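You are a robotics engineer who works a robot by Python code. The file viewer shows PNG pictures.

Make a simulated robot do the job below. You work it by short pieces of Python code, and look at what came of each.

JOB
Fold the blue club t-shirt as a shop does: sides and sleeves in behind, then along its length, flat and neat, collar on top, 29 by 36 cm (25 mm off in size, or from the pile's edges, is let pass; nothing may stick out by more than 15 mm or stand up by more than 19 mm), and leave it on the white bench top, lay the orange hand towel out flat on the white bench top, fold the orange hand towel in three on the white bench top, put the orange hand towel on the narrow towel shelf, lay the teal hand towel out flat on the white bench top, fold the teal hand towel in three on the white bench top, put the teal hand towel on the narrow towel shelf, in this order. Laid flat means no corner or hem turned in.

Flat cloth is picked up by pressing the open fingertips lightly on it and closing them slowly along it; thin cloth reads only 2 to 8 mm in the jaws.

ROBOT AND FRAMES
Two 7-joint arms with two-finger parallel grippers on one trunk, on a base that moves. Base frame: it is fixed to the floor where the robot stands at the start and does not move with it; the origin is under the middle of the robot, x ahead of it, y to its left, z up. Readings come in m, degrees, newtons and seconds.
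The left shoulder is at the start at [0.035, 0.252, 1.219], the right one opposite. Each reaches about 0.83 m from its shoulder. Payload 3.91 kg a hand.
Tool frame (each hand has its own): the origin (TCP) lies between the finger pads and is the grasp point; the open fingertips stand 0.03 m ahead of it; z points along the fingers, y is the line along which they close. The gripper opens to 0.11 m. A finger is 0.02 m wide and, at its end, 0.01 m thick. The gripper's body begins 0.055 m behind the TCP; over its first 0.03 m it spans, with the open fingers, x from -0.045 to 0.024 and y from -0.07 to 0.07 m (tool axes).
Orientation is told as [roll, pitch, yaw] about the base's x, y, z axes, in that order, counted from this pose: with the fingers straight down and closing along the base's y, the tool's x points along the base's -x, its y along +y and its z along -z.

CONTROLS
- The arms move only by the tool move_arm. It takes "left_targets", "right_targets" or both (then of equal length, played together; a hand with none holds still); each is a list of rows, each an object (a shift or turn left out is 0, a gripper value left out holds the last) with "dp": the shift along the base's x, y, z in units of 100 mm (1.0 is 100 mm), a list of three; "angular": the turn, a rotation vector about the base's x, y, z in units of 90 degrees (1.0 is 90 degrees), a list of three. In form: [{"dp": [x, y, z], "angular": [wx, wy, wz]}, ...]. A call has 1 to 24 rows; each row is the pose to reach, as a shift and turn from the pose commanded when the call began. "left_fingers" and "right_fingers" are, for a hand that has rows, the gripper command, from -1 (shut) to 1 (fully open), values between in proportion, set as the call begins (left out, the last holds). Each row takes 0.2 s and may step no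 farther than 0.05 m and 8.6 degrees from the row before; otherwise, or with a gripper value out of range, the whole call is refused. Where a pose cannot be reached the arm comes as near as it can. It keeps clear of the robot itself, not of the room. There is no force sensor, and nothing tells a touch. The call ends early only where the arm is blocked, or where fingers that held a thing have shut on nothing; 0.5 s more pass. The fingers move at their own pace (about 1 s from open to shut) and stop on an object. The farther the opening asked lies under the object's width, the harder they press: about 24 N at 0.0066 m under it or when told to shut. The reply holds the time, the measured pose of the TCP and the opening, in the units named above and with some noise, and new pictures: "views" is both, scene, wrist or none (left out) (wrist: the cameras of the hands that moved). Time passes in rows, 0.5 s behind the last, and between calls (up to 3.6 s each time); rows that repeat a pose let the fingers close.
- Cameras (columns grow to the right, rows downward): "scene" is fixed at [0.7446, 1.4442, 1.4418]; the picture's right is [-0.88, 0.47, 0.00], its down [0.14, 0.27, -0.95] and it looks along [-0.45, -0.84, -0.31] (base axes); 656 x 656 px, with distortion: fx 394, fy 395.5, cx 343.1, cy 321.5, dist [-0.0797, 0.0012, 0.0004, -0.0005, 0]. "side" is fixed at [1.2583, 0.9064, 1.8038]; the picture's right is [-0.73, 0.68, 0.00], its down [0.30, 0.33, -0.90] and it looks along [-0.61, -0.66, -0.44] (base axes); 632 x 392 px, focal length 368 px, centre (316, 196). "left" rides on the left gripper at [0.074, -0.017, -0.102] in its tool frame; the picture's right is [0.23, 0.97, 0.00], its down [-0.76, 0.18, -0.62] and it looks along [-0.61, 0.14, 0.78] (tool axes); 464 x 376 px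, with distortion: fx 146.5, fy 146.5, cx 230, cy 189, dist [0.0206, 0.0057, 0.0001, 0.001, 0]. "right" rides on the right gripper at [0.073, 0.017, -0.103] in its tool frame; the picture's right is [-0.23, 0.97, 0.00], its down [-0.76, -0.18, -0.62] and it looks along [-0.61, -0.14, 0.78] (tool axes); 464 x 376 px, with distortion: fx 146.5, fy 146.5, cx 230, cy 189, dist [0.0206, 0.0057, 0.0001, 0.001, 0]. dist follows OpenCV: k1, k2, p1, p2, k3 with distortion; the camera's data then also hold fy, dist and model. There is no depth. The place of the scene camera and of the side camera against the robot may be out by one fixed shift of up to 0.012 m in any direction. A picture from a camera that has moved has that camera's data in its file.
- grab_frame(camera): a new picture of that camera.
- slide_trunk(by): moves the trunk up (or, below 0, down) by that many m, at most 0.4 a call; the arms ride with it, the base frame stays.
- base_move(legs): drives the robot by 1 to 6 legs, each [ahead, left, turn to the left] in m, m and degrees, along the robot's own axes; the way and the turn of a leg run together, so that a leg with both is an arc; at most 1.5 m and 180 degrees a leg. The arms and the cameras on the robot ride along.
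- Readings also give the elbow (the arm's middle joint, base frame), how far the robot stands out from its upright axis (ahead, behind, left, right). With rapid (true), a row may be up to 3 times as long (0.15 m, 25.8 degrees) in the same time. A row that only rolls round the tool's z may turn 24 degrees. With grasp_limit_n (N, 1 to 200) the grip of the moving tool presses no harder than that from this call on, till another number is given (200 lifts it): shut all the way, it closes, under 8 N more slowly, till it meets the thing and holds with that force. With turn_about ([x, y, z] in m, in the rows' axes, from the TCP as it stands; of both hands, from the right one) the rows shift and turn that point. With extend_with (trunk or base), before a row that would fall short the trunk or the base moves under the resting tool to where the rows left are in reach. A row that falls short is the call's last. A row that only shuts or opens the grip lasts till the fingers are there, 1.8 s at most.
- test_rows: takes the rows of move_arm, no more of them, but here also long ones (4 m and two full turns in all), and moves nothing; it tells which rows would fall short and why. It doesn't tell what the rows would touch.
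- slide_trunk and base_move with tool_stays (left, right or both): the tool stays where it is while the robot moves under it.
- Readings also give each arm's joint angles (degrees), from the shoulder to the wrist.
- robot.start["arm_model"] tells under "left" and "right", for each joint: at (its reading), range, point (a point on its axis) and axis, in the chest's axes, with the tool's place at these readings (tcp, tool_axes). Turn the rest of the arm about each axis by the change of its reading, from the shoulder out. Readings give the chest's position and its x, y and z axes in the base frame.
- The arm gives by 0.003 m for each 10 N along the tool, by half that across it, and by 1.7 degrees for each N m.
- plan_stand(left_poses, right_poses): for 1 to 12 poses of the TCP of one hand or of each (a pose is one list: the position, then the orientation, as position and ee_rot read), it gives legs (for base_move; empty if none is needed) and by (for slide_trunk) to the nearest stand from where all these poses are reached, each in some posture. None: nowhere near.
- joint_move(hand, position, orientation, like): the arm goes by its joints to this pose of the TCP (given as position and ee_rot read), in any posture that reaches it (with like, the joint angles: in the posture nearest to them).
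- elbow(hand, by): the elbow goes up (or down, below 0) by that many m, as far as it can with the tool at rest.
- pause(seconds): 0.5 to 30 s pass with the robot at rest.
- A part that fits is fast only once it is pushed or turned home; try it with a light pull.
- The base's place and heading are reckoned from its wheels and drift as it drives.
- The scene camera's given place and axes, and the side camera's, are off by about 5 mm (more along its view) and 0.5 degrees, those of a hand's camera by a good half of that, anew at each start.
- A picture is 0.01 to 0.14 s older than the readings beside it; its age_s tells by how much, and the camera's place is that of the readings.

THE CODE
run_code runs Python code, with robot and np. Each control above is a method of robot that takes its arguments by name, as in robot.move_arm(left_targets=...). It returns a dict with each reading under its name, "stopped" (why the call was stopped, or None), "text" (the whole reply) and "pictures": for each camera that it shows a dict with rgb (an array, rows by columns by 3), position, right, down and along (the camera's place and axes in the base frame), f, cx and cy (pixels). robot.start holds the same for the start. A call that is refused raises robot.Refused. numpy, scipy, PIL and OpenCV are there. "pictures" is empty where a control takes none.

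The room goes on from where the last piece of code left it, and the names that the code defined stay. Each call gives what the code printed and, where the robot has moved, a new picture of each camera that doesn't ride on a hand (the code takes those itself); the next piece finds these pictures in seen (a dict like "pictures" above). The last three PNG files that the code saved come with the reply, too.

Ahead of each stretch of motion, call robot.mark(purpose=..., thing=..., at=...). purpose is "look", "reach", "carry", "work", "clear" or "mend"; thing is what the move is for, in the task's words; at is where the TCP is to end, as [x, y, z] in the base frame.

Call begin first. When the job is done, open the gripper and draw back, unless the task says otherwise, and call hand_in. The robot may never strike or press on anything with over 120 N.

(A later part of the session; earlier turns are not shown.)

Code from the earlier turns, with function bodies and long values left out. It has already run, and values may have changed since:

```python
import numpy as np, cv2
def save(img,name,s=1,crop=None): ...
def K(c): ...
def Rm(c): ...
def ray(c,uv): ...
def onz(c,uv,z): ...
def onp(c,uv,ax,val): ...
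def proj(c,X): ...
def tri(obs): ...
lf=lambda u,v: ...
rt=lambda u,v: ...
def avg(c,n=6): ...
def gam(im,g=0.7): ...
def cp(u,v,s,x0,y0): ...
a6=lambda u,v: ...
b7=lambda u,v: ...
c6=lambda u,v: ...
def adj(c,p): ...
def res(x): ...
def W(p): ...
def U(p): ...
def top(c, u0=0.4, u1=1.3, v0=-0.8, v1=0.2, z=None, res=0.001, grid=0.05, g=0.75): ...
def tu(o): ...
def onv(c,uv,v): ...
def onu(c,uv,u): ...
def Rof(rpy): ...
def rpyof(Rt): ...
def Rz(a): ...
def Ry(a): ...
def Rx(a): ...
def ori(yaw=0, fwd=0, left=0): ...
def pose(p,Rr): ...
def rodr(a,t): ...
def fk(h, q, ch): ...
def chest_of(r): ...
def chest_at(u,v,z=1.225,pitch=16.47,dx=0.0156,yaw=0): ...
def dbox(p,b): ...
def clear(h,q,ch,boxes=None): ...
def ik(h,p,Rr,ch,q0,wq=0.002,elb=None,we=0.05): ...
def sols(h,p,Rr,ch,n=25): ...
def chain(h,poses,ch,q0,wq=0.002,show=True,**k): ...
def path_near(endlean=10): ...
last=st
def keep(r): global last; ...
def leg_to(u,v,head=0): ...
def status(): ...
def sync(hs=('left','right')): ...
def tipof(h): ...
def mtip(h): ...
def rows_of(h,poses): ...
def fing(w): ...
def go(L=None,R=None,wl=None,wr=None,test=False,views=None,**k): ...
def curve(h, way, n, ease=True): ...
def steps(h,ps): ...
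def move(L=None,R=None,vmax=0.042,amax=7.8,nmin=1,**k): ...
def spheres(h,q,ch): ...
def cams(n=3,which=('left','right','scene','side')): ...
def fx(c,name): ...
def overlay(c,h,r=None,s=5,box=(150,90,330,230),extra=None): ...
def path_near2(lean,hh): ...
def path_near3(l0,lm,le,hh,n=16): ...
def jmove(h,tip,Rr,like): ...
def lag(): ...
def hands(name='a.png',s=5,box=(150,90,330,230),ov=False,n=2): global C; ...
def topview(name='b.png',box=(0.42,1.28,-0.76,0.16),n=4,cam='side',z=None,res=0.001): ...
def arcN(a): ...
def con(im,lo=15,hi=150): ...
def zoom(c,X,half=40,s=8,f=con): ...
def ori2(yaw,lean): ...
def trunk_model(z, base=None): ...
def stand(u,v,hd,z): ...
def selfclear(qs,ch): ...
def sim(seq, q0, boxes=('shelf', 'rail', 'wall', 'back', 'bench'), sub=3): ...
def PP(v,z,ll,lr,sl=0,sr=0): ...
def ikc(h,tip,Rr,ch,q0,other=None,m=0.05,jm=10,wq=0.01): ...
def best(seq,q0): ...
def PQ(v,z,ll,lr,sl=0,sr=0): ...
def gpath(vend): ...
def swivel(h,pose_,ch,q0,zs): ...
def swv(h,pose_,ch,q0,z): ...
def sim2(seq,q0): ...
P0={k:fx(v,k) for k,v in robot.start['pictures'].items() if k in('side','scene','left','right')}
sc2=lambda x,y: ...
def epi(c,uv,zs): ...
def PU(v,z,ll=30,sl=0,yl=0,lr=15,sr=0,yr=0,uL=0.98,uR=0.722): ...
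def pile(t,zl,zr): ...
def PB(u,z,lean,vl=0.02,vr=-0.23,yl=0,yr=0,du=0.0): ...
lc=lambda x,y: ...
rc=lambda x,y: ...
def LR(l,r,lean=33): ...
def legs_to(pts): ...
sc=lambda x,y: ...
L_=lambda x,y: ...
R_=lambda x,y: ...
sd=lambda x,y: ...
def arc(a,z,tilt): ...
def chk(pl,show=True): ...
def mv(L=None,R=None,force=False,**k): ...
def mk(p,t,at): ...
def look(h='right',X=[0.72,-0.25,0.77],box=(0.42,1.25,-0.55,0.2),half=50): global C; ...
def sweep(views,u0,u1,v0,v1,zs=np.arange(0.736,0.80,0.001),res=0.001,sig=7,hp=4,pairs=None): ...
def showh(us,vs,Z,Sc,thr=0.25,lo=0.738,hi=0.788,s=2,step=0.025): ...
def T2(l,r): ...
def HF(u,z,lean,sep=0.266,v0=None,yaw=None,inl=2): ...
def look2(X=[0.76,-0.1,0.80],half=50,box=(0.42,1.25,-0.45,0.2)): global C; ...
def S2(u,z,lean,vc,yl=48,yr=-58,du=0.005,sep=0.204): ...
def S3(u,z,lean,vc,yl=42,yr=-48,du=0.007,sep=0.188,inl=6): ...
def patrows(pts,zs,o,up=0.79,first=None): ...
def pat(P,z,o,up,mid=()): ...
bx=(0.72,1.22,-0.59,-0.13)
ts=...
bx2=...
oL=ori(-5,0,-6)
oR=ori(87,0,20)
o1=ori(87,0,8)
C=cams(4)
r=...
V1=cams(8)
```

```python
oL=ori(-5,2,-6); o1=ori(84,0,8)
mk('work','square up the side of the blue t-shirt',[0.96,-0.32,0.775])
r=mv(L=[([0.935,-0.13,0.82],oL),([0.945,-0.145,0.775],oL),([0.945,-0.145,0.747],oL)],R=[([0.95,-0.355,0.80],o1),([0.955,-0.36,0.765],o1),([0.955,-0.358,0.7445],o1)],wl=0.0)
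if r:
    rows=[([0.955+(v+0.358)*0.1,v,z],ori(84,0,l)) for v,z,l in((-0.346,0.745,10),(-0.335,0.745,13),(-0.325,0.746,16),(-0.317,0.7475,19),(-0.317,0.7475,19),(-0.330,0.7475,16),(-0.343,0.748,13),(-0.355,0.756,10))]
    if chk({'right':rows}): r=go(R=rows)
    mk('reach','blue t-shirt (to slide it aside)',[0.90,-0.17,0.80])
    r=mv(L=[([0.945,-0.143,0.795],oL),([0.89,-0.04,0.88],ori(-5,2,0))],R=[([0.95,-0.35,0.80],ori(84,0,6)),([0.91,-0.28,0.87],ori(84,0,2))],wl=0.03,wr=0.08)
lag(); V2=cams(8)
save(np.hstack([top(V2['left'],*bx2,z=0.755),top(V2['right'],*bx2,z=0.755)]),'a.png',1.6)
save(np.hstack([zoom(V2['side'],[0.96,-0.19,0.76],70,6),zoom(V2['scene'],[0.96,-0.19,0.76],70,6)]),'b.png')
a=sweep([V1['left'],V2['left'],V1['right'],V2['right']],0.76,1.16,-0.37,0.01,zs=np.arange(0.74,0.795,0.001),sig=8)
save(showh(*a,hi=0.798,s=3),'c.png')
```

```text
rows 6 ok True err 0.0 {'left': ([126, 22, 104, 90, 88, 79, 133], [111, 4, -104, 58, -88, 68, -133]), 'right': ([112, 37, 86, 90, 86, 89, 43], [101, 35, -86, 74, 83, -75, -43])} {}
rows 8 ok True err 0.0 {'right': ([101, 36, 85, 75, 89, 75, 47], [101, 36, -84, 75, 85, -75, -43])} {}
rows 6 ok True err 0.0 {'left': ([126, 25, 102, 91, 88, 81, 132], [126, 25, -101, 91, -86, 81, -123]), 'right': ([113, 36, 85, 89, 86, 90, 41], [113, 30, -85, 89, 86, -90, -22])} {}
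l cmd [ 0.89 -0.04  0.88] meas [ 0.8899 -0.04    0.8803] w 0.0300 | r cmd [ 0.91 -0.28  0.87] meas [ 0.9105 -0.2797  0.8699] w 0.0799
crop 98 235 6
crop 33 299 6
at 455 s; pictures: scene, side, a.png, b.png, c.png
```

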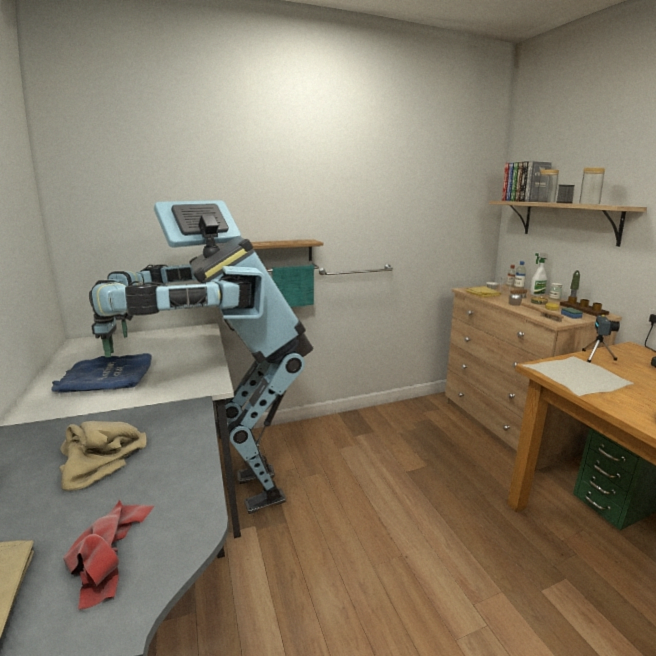

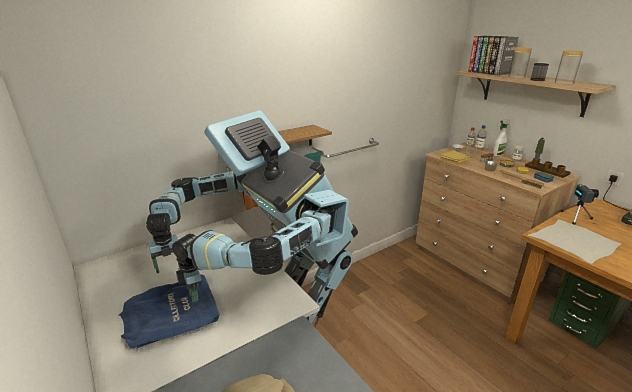

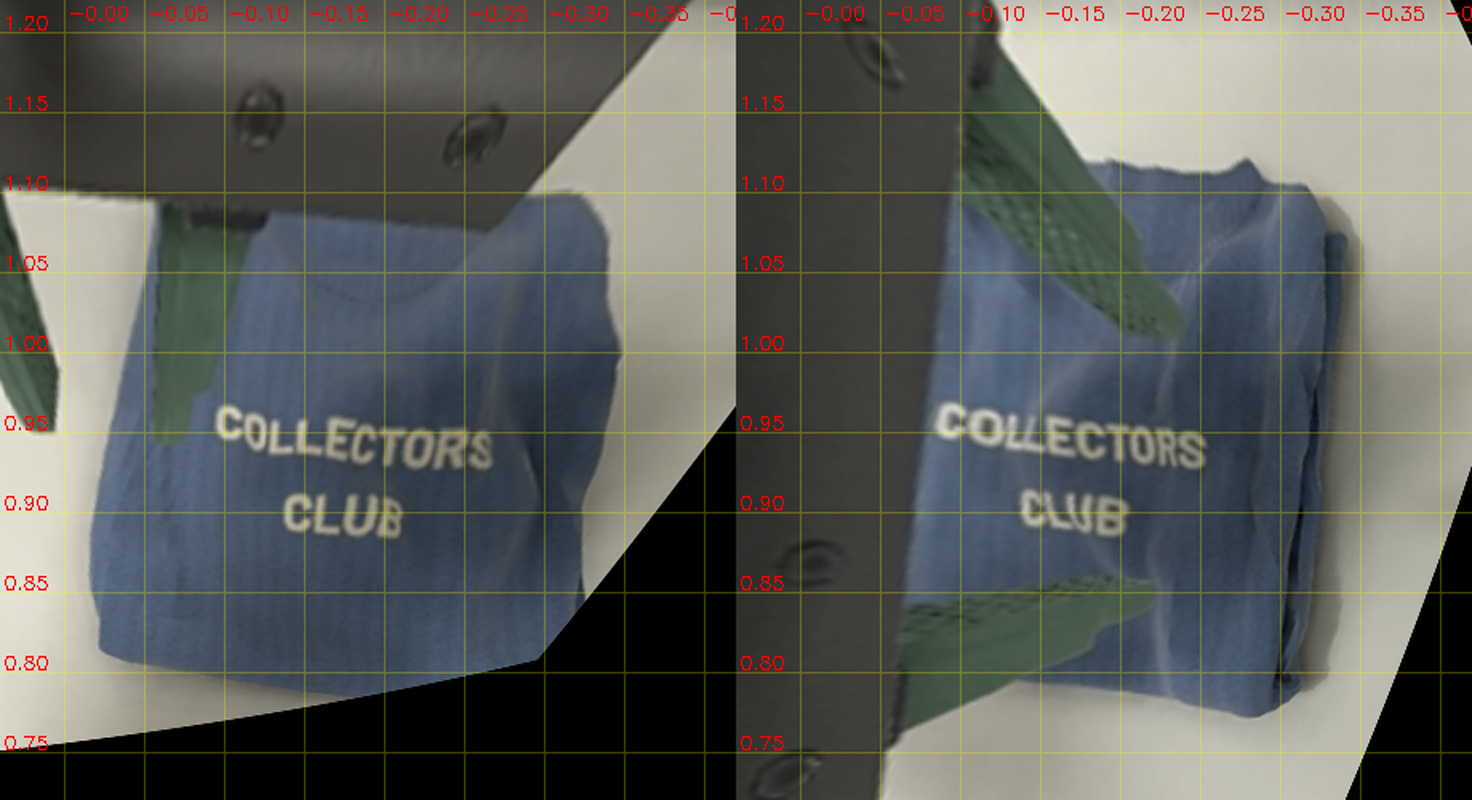

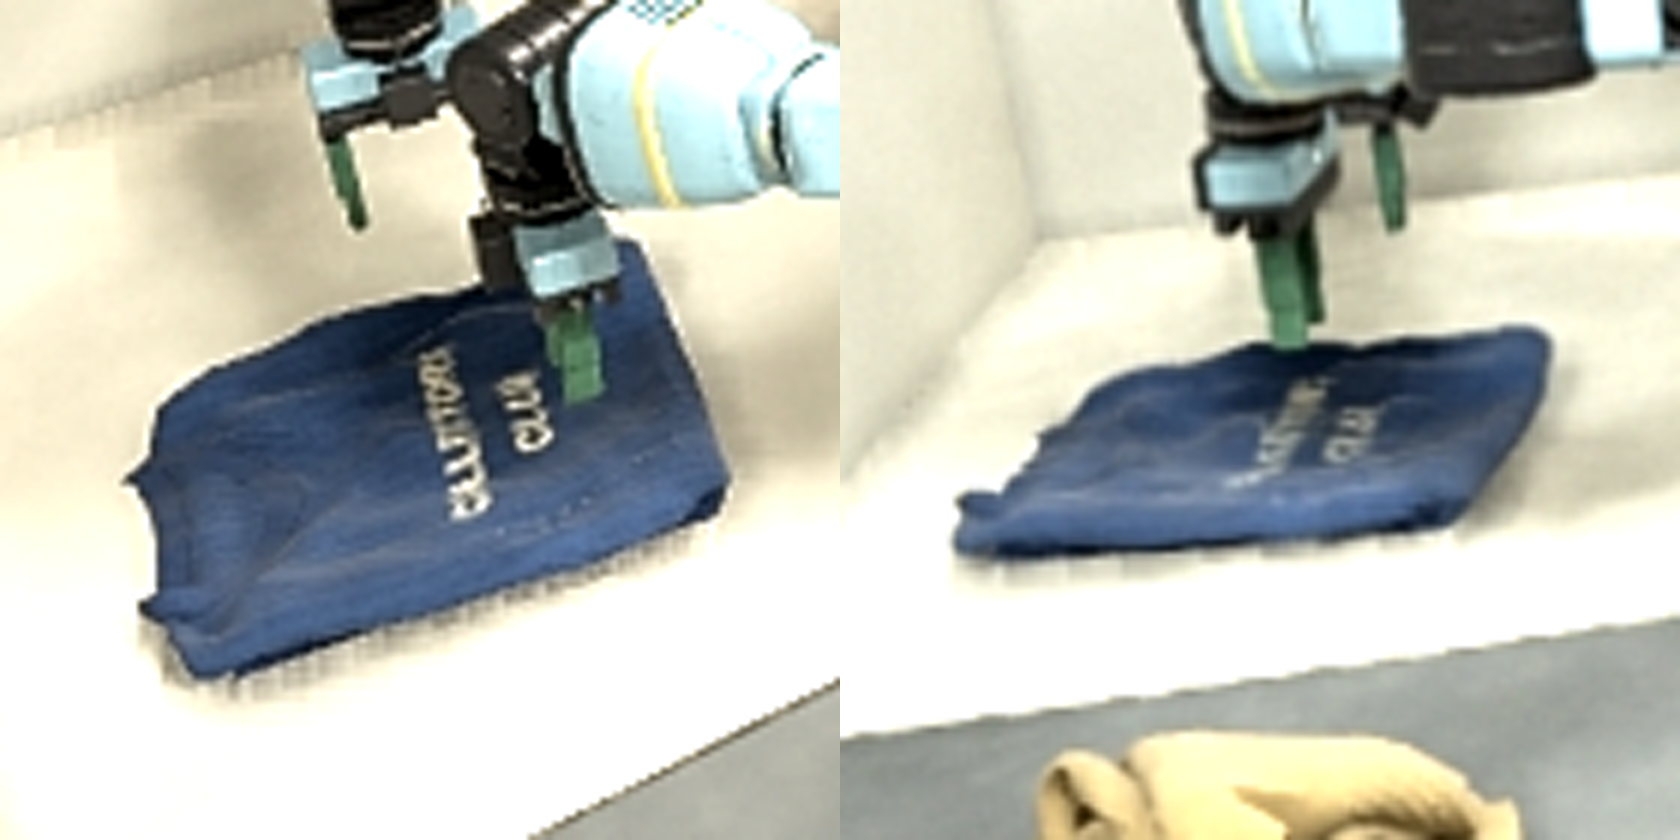

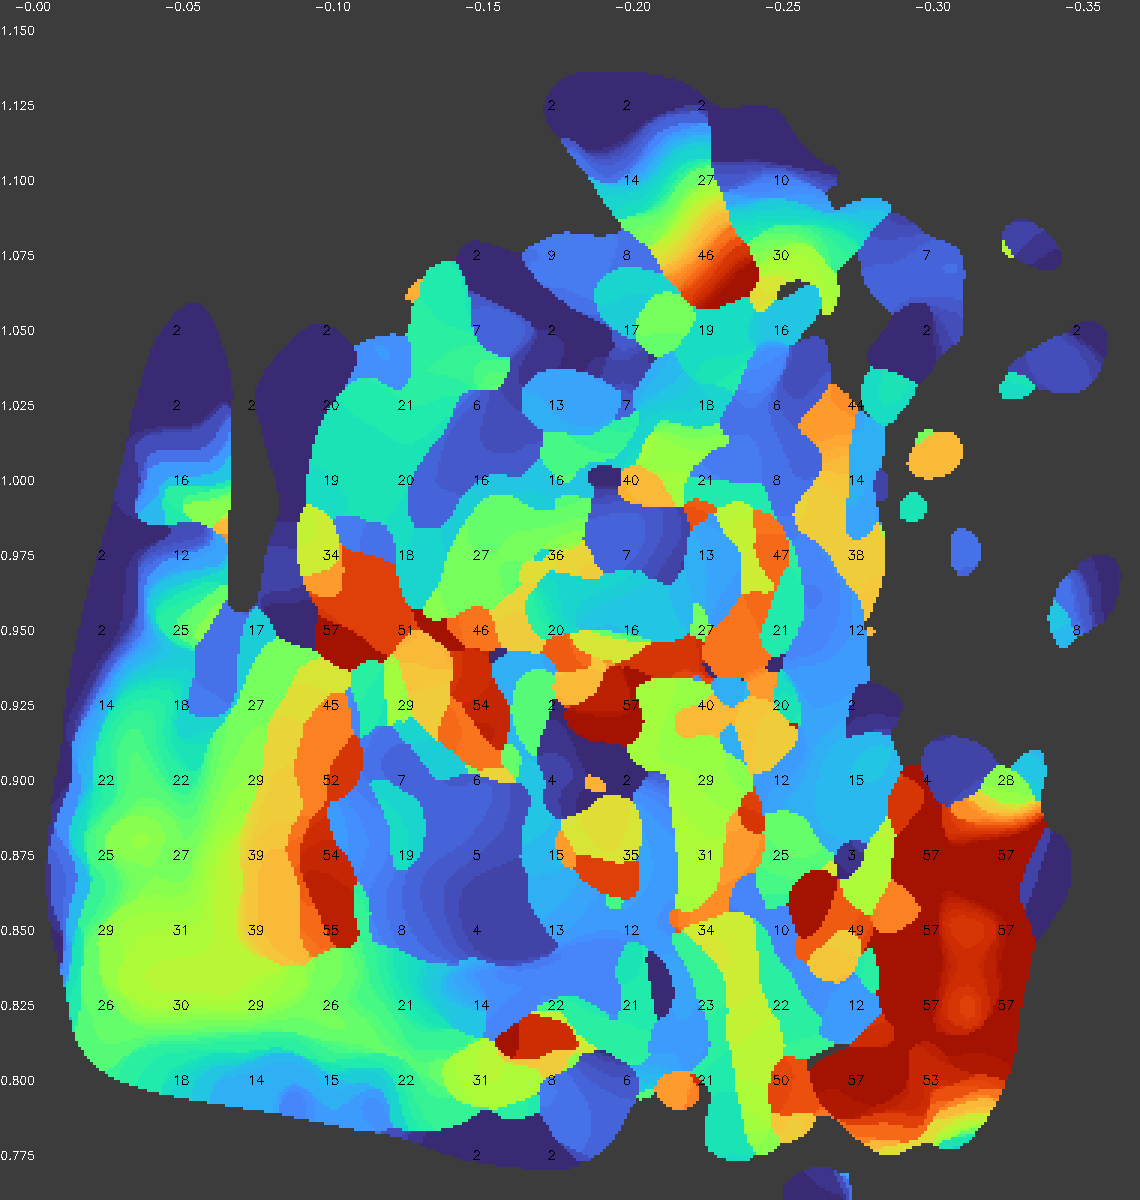

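```python
oL=ori(-5,0,0); oR=ori(84,0,0)
mk('carry','blue t-shirt (slide aside on the bench)',[0.92,-0.33,0.78])
r=mv(L=[([0.868,-0.056,0.80],oL),([0.865,-0.056,0.77],oL),([0.865,-0.056,0.7492],oL)],R=[([0.945,-0.262,0.81],oR),([0.95,-0.26,0.775],oR),([0.95,-0.26,0.753],oR)],wl=0.02,wr=0.07)
if r:
    d=np.array([0.01,-0.175,0])
    pl={'left':[(np.array([0.865,-0.056,0.7492])+(d+[0,-0.003,0])*t,oL) for t in ts],'right':[(np.array([0.95,-0.26,0.753])+d*t,oR) for t in ts]}
    if chk(pl):
        r=go(pl['left'],pl['right'])
        mk('work','pat the side fold of the blue t-shirt flat',[0.985,-0.48,0.79])
        rows=[([u,v,z],oR) for u,v,z in((0.96,-0.435,0.775),(0.968,-0.45,0.795),(0.982,-0.478,0.793),(0.984,-0.48,0.772),(0.984,-0.48,0.759),(0.984,-0.48,0.759),(0.984,-0.48,0.79))]
        if chk({'right':rows}): r=go(R=rows,wr=0.045)
        mk('clear','blue t-shirt',[0.92,-0.30,0.92])
        r=mv(L=[([0.875,-0.232,0.795],oL),([0.885,-0.19,0.89],ori(-5,2,0))],R=[([0.97,-0.46,0.84],ori(70,2,0)),([0.93,-0.42,0.905],ori(-6,4,0))],wl=0.02,wr=0.02)
lag(); V2=cams(10); status()
save(np.hstack([top(V2['left'],*bx,z=0.755),top(V2['right'],*bx,z=0.755)]),'a.png',1.6)
save(np.hstack([zoom(V2['side'],[0.96,-0.36,0.76],60,7),zoom(V2['scene'],[0.96,-0.36,0.76],60,7)]),'b.png')
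```

```text
rows 4 ok True err 0.0 {'left': ([124, 24, 108, 92, 94, 78, 121], [115, 22, -108, 89, -94, 70, -119]), 'right': ([112, 26, 90, 83, 84, 89, 30], [105, 19, -90, 69, 79, -81, -30])} {}
rows 8 ok True err 0.0 {'left': ([114, 19, 108, 87, 93, 74, 119], [111, -8, -105, 60, -90, 74, -119]), 'right': ([104, 39, 89, 74, 80, 81, 46], [103, 39, -88, 73, 80, -79, -46])} {'lchest': 0.028}
rows 7 ok True err 0.0 {'right': ([108, 41, 89, 75, 84, 83, 56], [108, 41, -88, 67, 84, -82, -55])} {'lchest': 0.027}
rows 14 ok True err 0.0 {'left': ([125, 8, 105, 75, 90, 83, 118], [125, 2, -98, 75, -84, 83, -116]), 'right': ([115, 47, 87, 93, 85, 93, 54], [115, 47, -82, 93, 85, -93, 54])} {'rshelf': 0.049, 'rwall': 0.049, 'lchest': 0.026, 'lhead': 0.025}
l cmd [ 0.885 -0.19   0.89 ] meas [ 0.8855 -0.19    0.8899] w 0.0200 | r cmd [ 0.93  -0.42   0.905] meas [ 0.9307 -0.4196  0.9044] w 0.0200
t 463.3 base [ 0.3467 -0.1709] 2.8 chest [ 0.3999 -0.1691  1.1191] pitch 29.1
left tip [ 0.8855 -0.19    0.8899] rpy [ 0.3 -1.8 -5. ] w 0.02 [ 124.    2.  -98.   74.  -84.   84. -116.] elb [0.74 0.08 1.14] ('back', 0.311)
right tip [ 0.9307 -0.4196  0.9044] rpy [ 0.1 -4.1 -5.9] w 0.02 [116.  46. -83.  93.  85. -92.  54.] elb [ 0.69 -0.63  1.1 ] ('shelf', 0.049)
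crop 97 222 7
crop 50 295 7
at 463 s; pictures: scene, side, a.png, b.png
```

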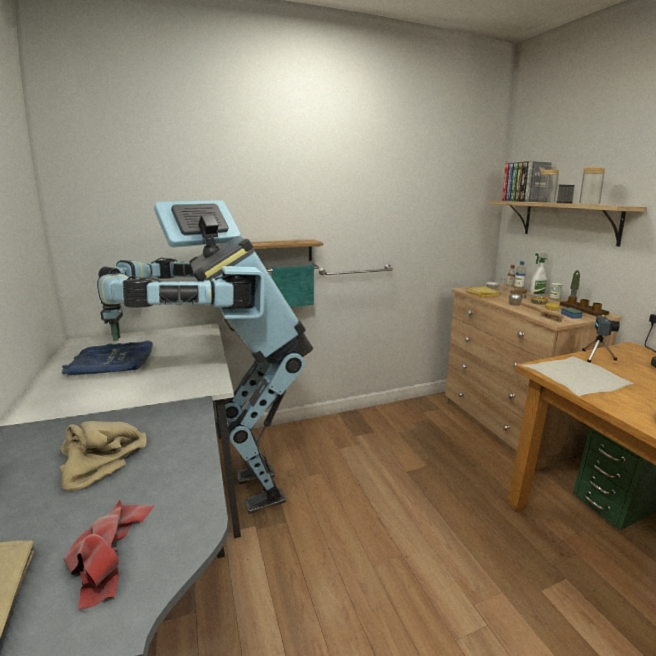

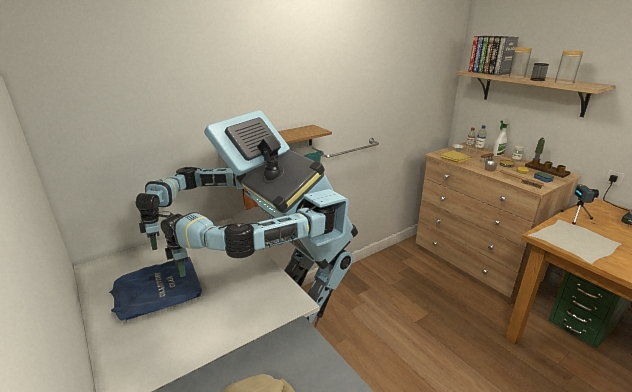

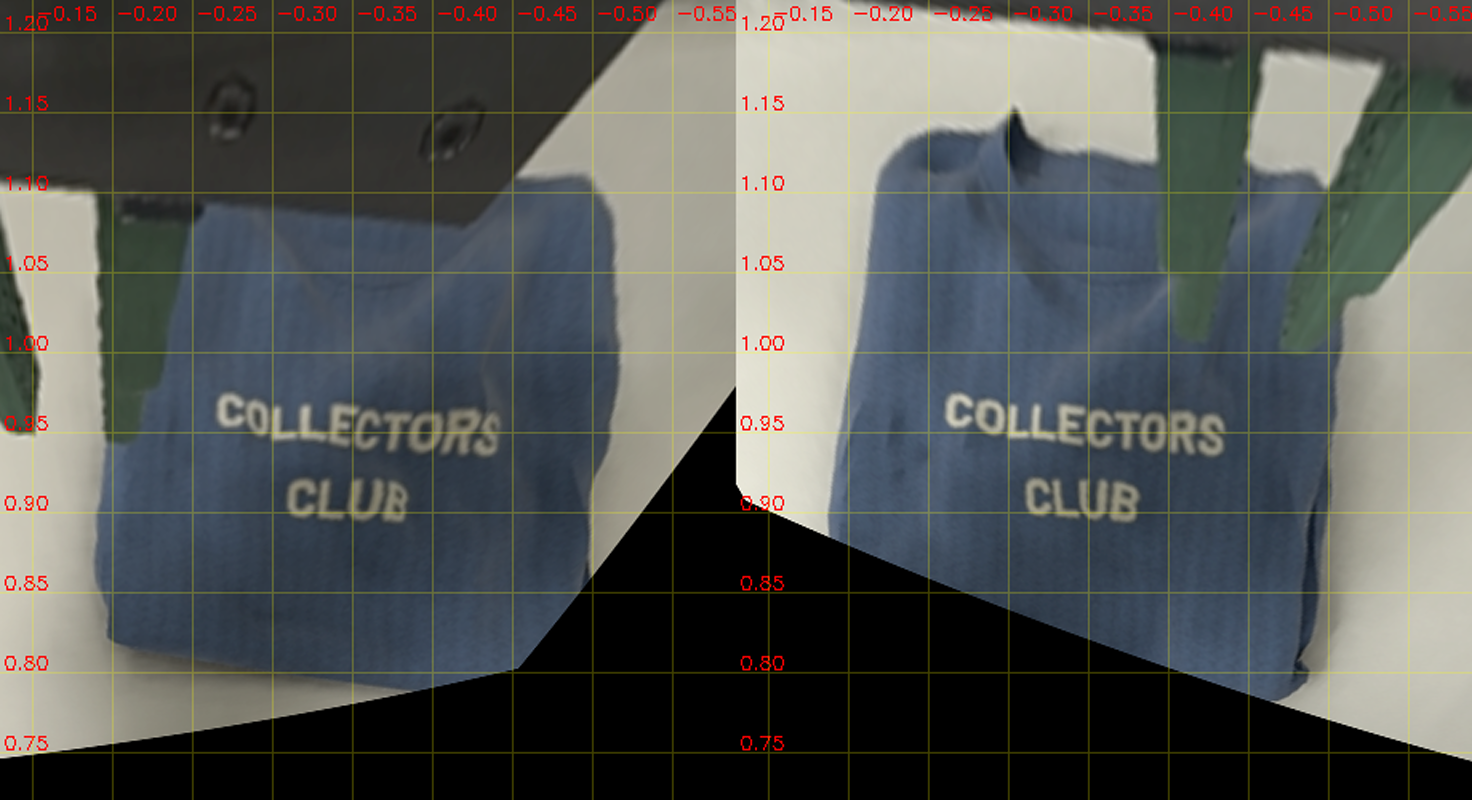

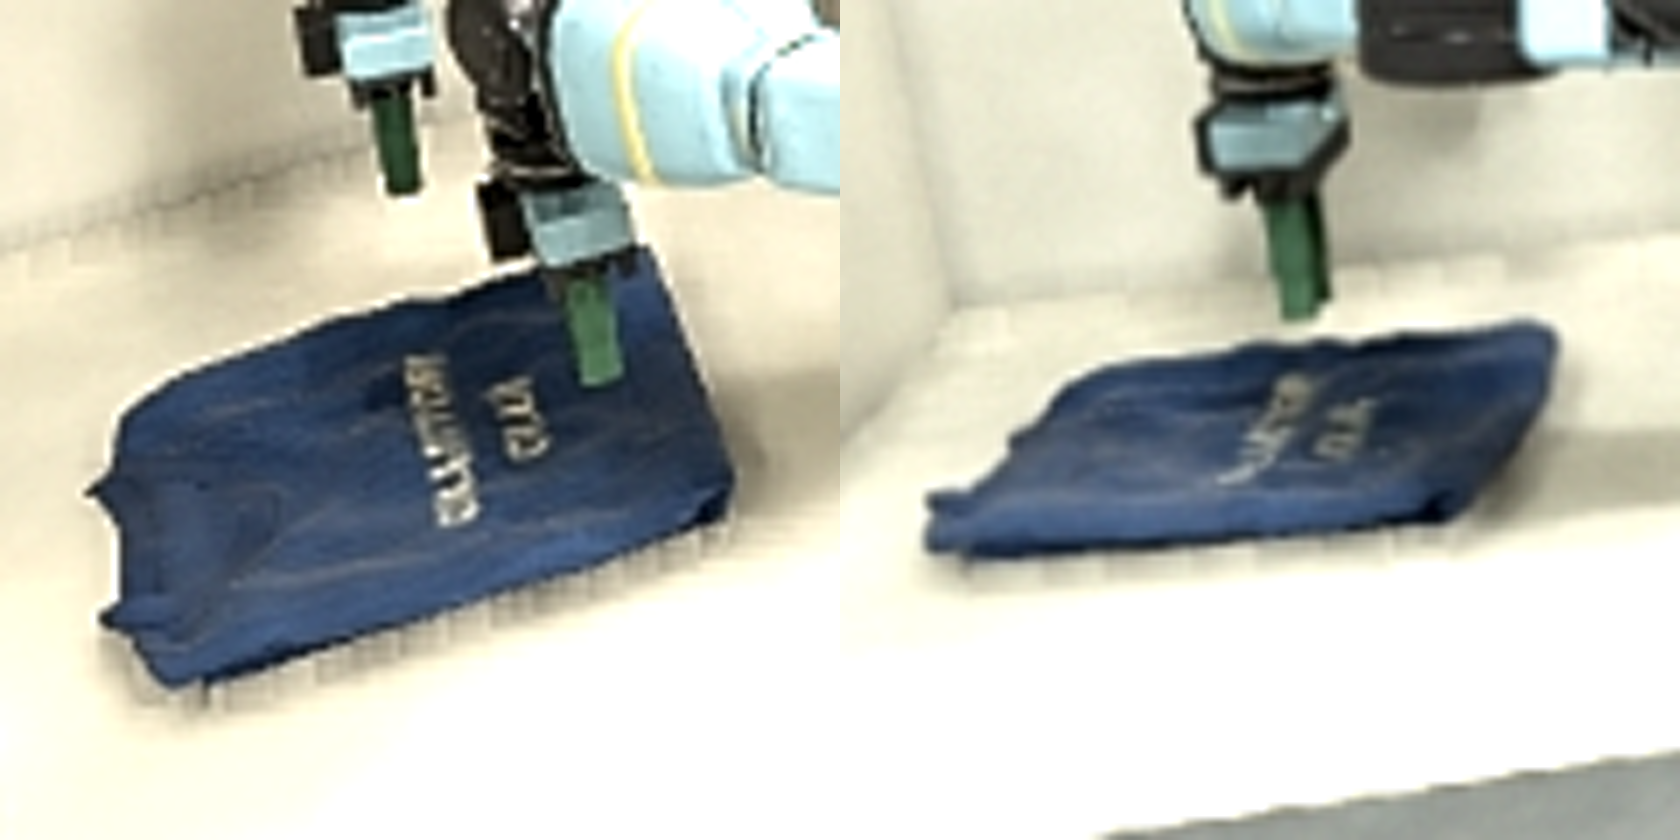

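```python
status()
r=mv(L=[([0.865,-0.145,0.895],ori(-5,2,0))],R=[([0.885,-0.35,0.905],ori(-6,4,0))])
lag(); V3=cams(10)
save(np.hstack([top(V3['left'],*bx,z=0.755),top(V3['right'],*bx,z=0.755)]),'a.png',1.6)
a=sweep([V2['left'],V3['left'],V2['right'],V3['right']],0.76,1.16,-0.54,-0.16,zs=np.arange(0.74,0.795,0.001),sig=7)
save(showh(*a,hi=0.798,s=3),'c.png')
```

```text
t 463.3 base [ 0.3467 -0.1709] 2.8 chest [ 0.3999 -0.1691  1.1191] pitch 29.1
left tip [ 0.8855 -0.19    0.8899] rpy [ 0.3 -1.8 -5. ] w 0.02 [ 124.    2.  -98.   74.  -84.   84. -116.] elb [0.74 0.08 1.14] ('back', 0.311)
right tip [ 0.9307 -0.4196  0.9044] rpy [ 0.1 -4.1 -5.9] w 0.02 [116.  46. -83.  93.  85. -92.  54.] elb [ 0.69 -0.63  1.1 ] ('shelf', 0.049)
rows 2 ok True err 0.0 {'left': ([126, 11, 98, 87, 85, 83, 114], [126, 11, -98, 87, -85, 83, -113]), 'right': ([116, 45, 83, 103, 85, 94, 69], [115, 42, -83, 103, 85, -94, 69])} {'lchest': 0.047, 'arms': 0.047}
l cmd [ 0.865 -0.145  0.895] meas [ 0.8657 -0.1454  0.8945] w 0.0200 | r cmd [ 0.885 -0.35   0.905] meas [ 0.8856 -0.3503  0.9044] w 0.0200
at 464 s; pictures: scene, side, a.png, c.png
```

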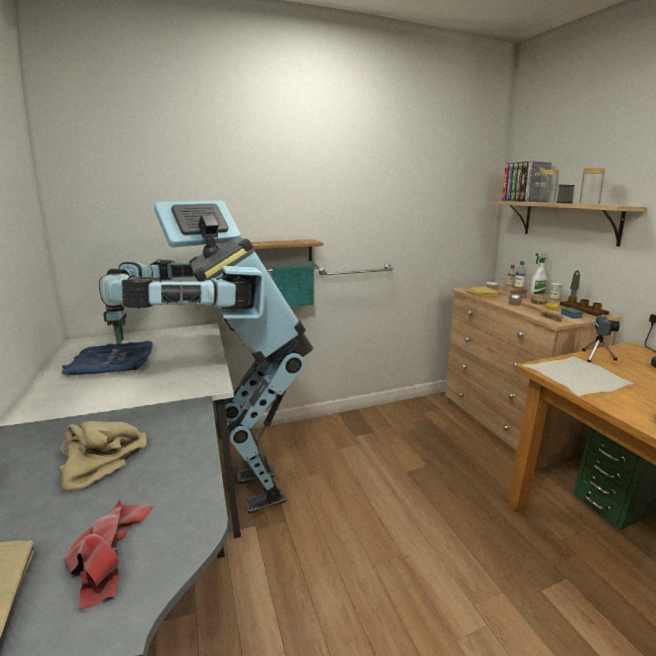

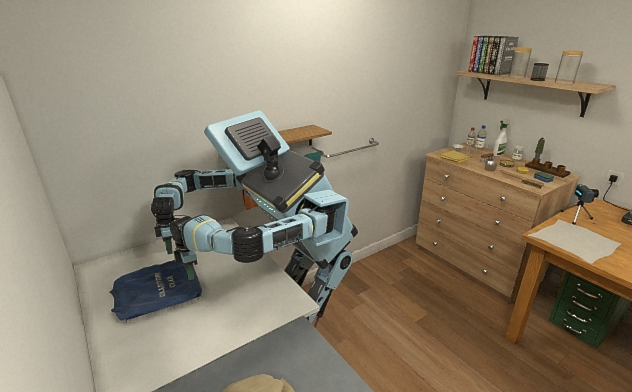

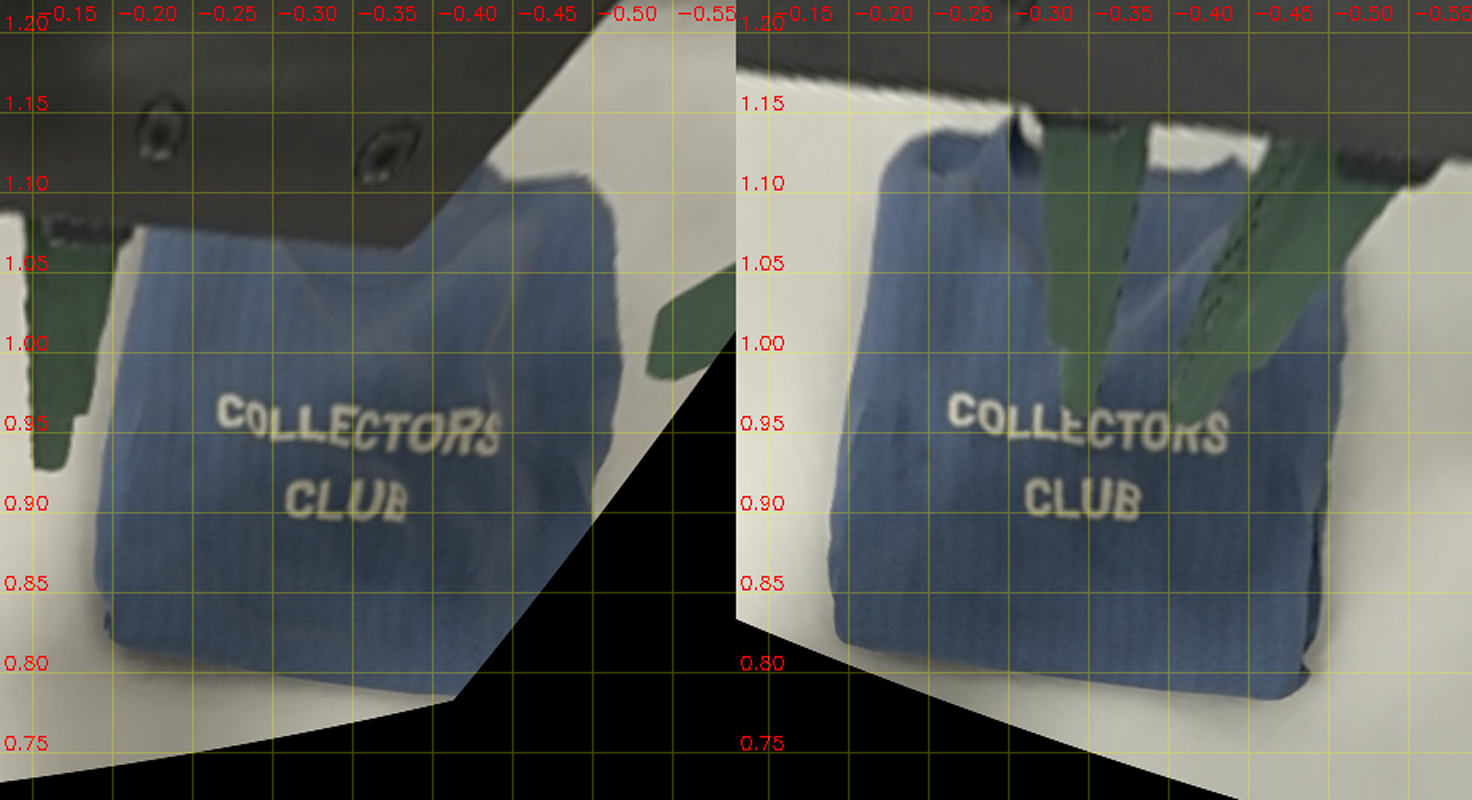

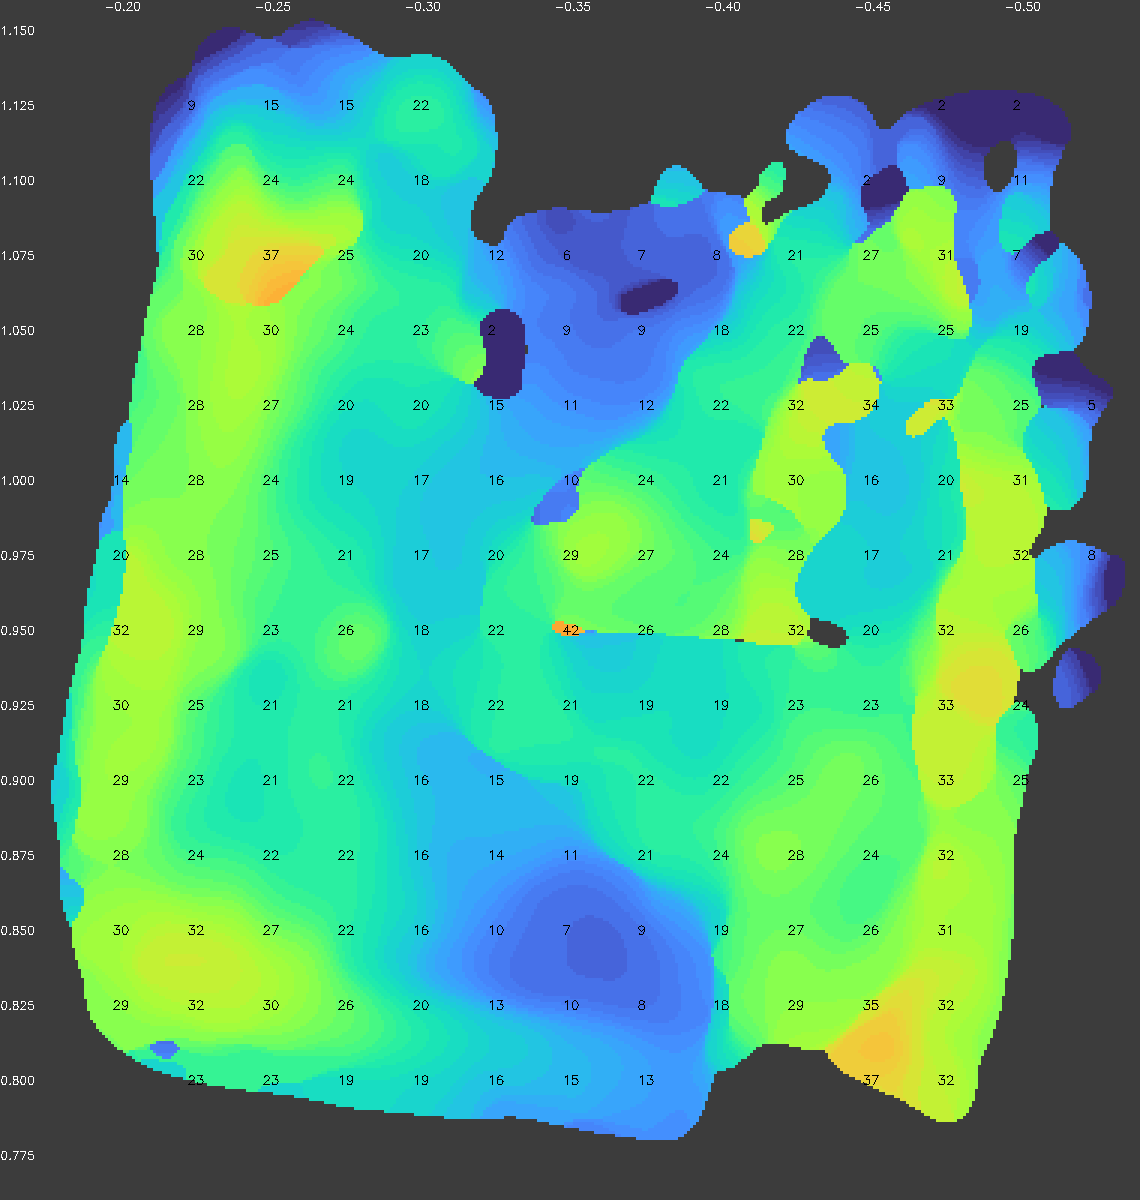

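```python
oR=ori(-6,4,-28)
mk('work','pat the fold of the blue t-shirt flat',[0.815,-0.44,0.785])
Lw=[([0.85,0.02,0.90],ori(0,6,0))]
Rw=[([0.825,-0.43,0.83],oR),([0.815,-0.452,0.785],oR),([0.815,-0.452,0.7595],oR)]
chk(move(Lw,Rw,plan=True))
```

```text
rows 7 ok True err 0.0 {'left': ([129, 39, 101, 108, 89, 82, 115], [129, 39, -101, 108, -89, 80, -115]), 'right': ([115, 46, 102, 115, 83, 106, 79], [106, 45, -102, 112, 61, -100, 79])} {}
at 464 s; pictures: none, as the robot has not moved
```

```python
r=mv(L=Lw,R=Rw,wr=0.0)
r=go(R=[([0.815,-0.452,0.7595],oR),([0.815,-0.448,0.785],oR),([0.818,-0.435,0.82],oR)])
mk('clear','blue t-shirt',[0.84,-0.3,0.92])
r=mv(R=[([0.86,-0.31,0.905],ori(-6,8,0))],wr=0.02)
lag(); V4=cams(10)
save(np.hstack([top(V3['right'],*bx,z=0.755),top(V4['right'],*bx,z=0.755)]),'a.png',1.6)
save(np.hstack([zoom(V3['scene'],[0.96,-0.36,0.76],60,7),zoom(V4['scene'],[0.96,-0.36,0.76],60,7)]),'b.png')
```

```text
rows 7 ok True err 0.0 {'left': ([129, 39, 101, 108, 89, 82, 115], [129, 39, -101, 108, -89, 80, -115]), 'right': ([115, 46, 102, 115, 83, 106, 79], [106, 45, -102, 112, 61, -100, 79])} {}
rows 5 ok True err 0.0 {'right': ([118, 43, 100, 115, 83, 102, 80], [118, 40, -86, 110, 83, -91, 79])} {}
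l cmd [0.85 0.02 0.9 ] meas [0.85   0.0198 0.8999] w 0.0200 | r cmd [ 0.86  -0.31   0.905] meas [ 0.8598 -0.3104  0.9041] w 0.0200
crop 50 295 7
crop 50 295 7
at 469 s; pictures: scene, side, a.png, b.png
```

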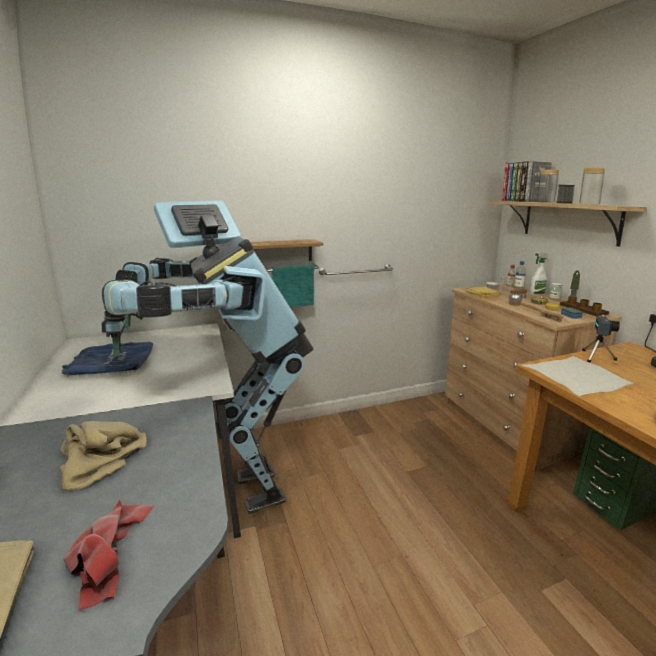

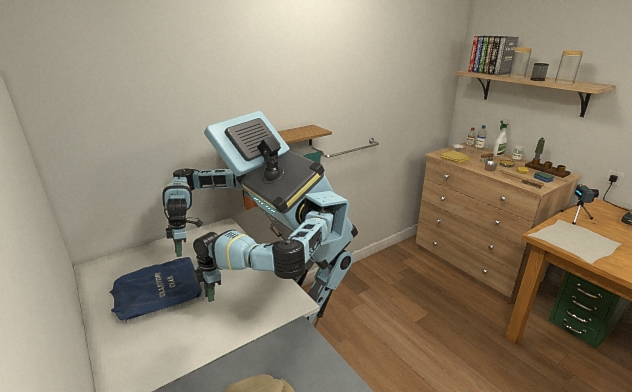

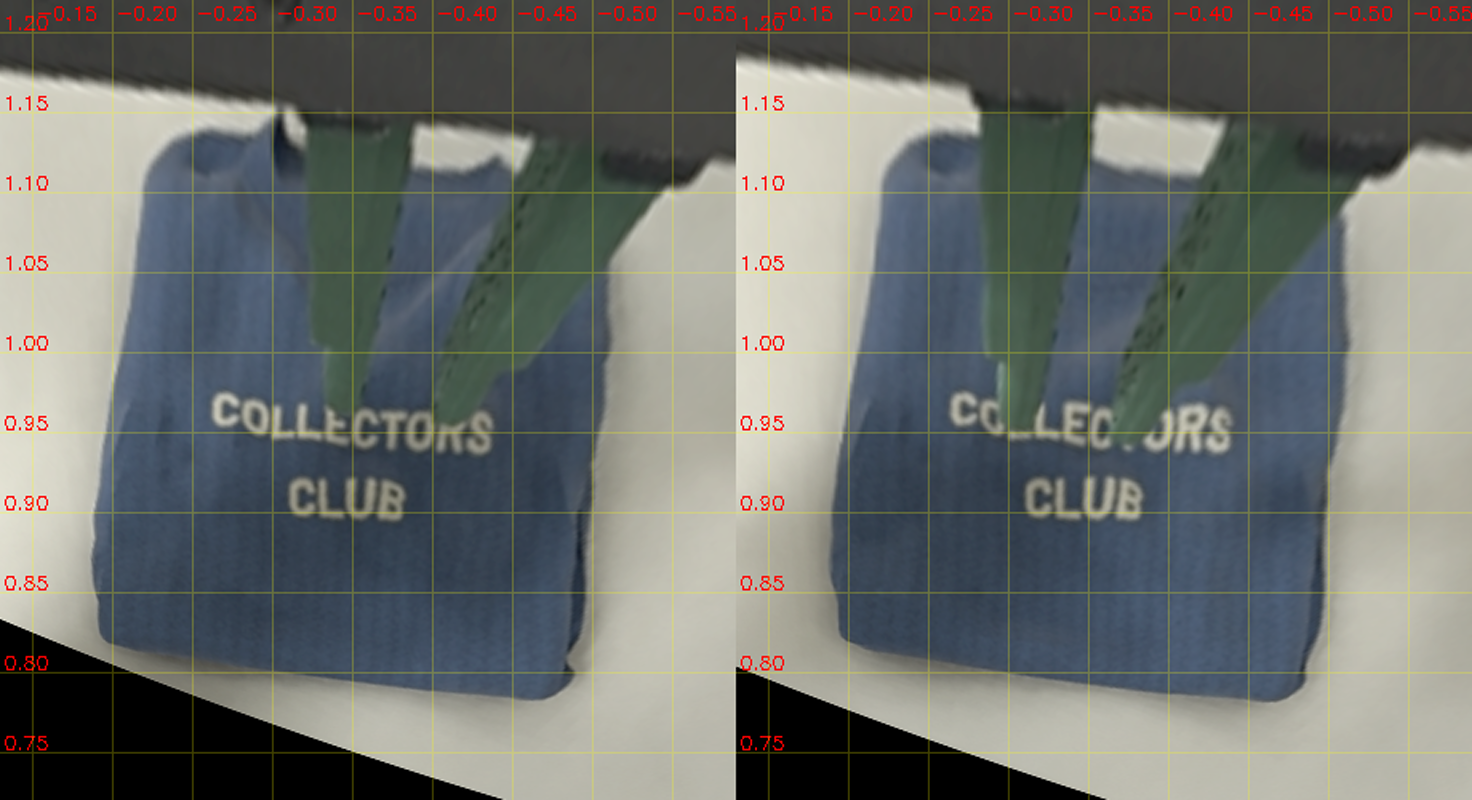

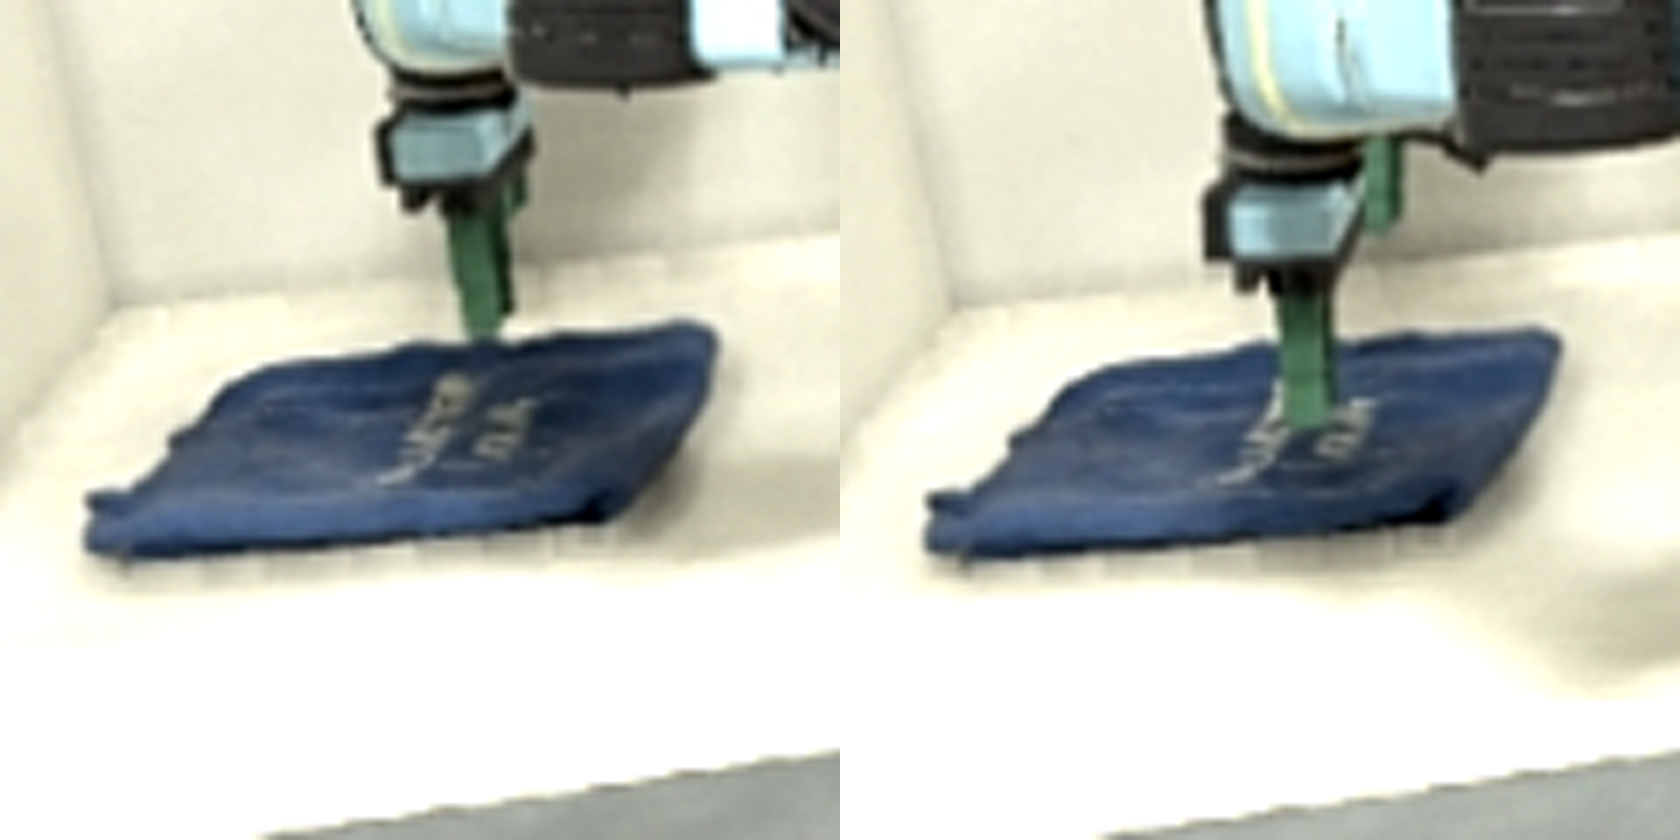

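```python
S0={c:fx(P0[c],c) for c in('side','scene')}
save(np.hstack([zoom(V4['side'],[0.2,-0.62,0.98],60,7),zoom(V4['scene'],[0.1,-0.62,0.98],60,7)]),'a.png')
save(np.hstack([zoom(S0['side'],[0.2,-0.62,0.98],60,7),zoom(S0['scene'],[0.2,-0.62,0.98],60,7)]),'b.png')
save(np.hstack([gam(P0['left']['rgb'],0.7),gam(P0['right']['rgb'],0.7)]),'c.png',1.8)
print(last['text'][:1500])
```

```text
crop 218 116 7
crop 221 222 7
crop 218 116 7
crop 198 224 7
clock: 469.3
left_position: [0.8417, -0.0954, 0.9297]
left_ee_rot: [0.1, -6.1, -7.7]
left_grip_width: 0.02
left_joint angles: [129.9, 39.0, -101.4, 107.8, -89.1, 80.6, -114.3]
left_elbow: [0.702, 0.1899, 1.1519]
right_position: [0.8055, -0.4235, 0.9338]
right_ee_rot: [0.5, -8.1, -13.8]
right_grip_width: 0.02
right_joint angles: [118.5, 39.5, -86.5, 110.6, 82.6, -91.1, 79.5]
right_elbow: [0.627, -0.6869, 1.105]
right joints allow a turn about the tool's z of: [90.0, -250.0]
trunk travel left (down, up): [-0.373, 0.141]
robot x, y, heading: [0.3203, -0.2164, -5.0]
stands out: [0.55, 0.3, 0.51, 0.51]
chest position: [0.3736, -0.2219, 1.1166]
chest axes: [[0.8691, -0.0773, -0.4886], [0.0886, 0.9961, 0.0], [0.4867, -0.0433, 0.8725]]
at 469 s; pictures: a.png, b.png, c.png
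```

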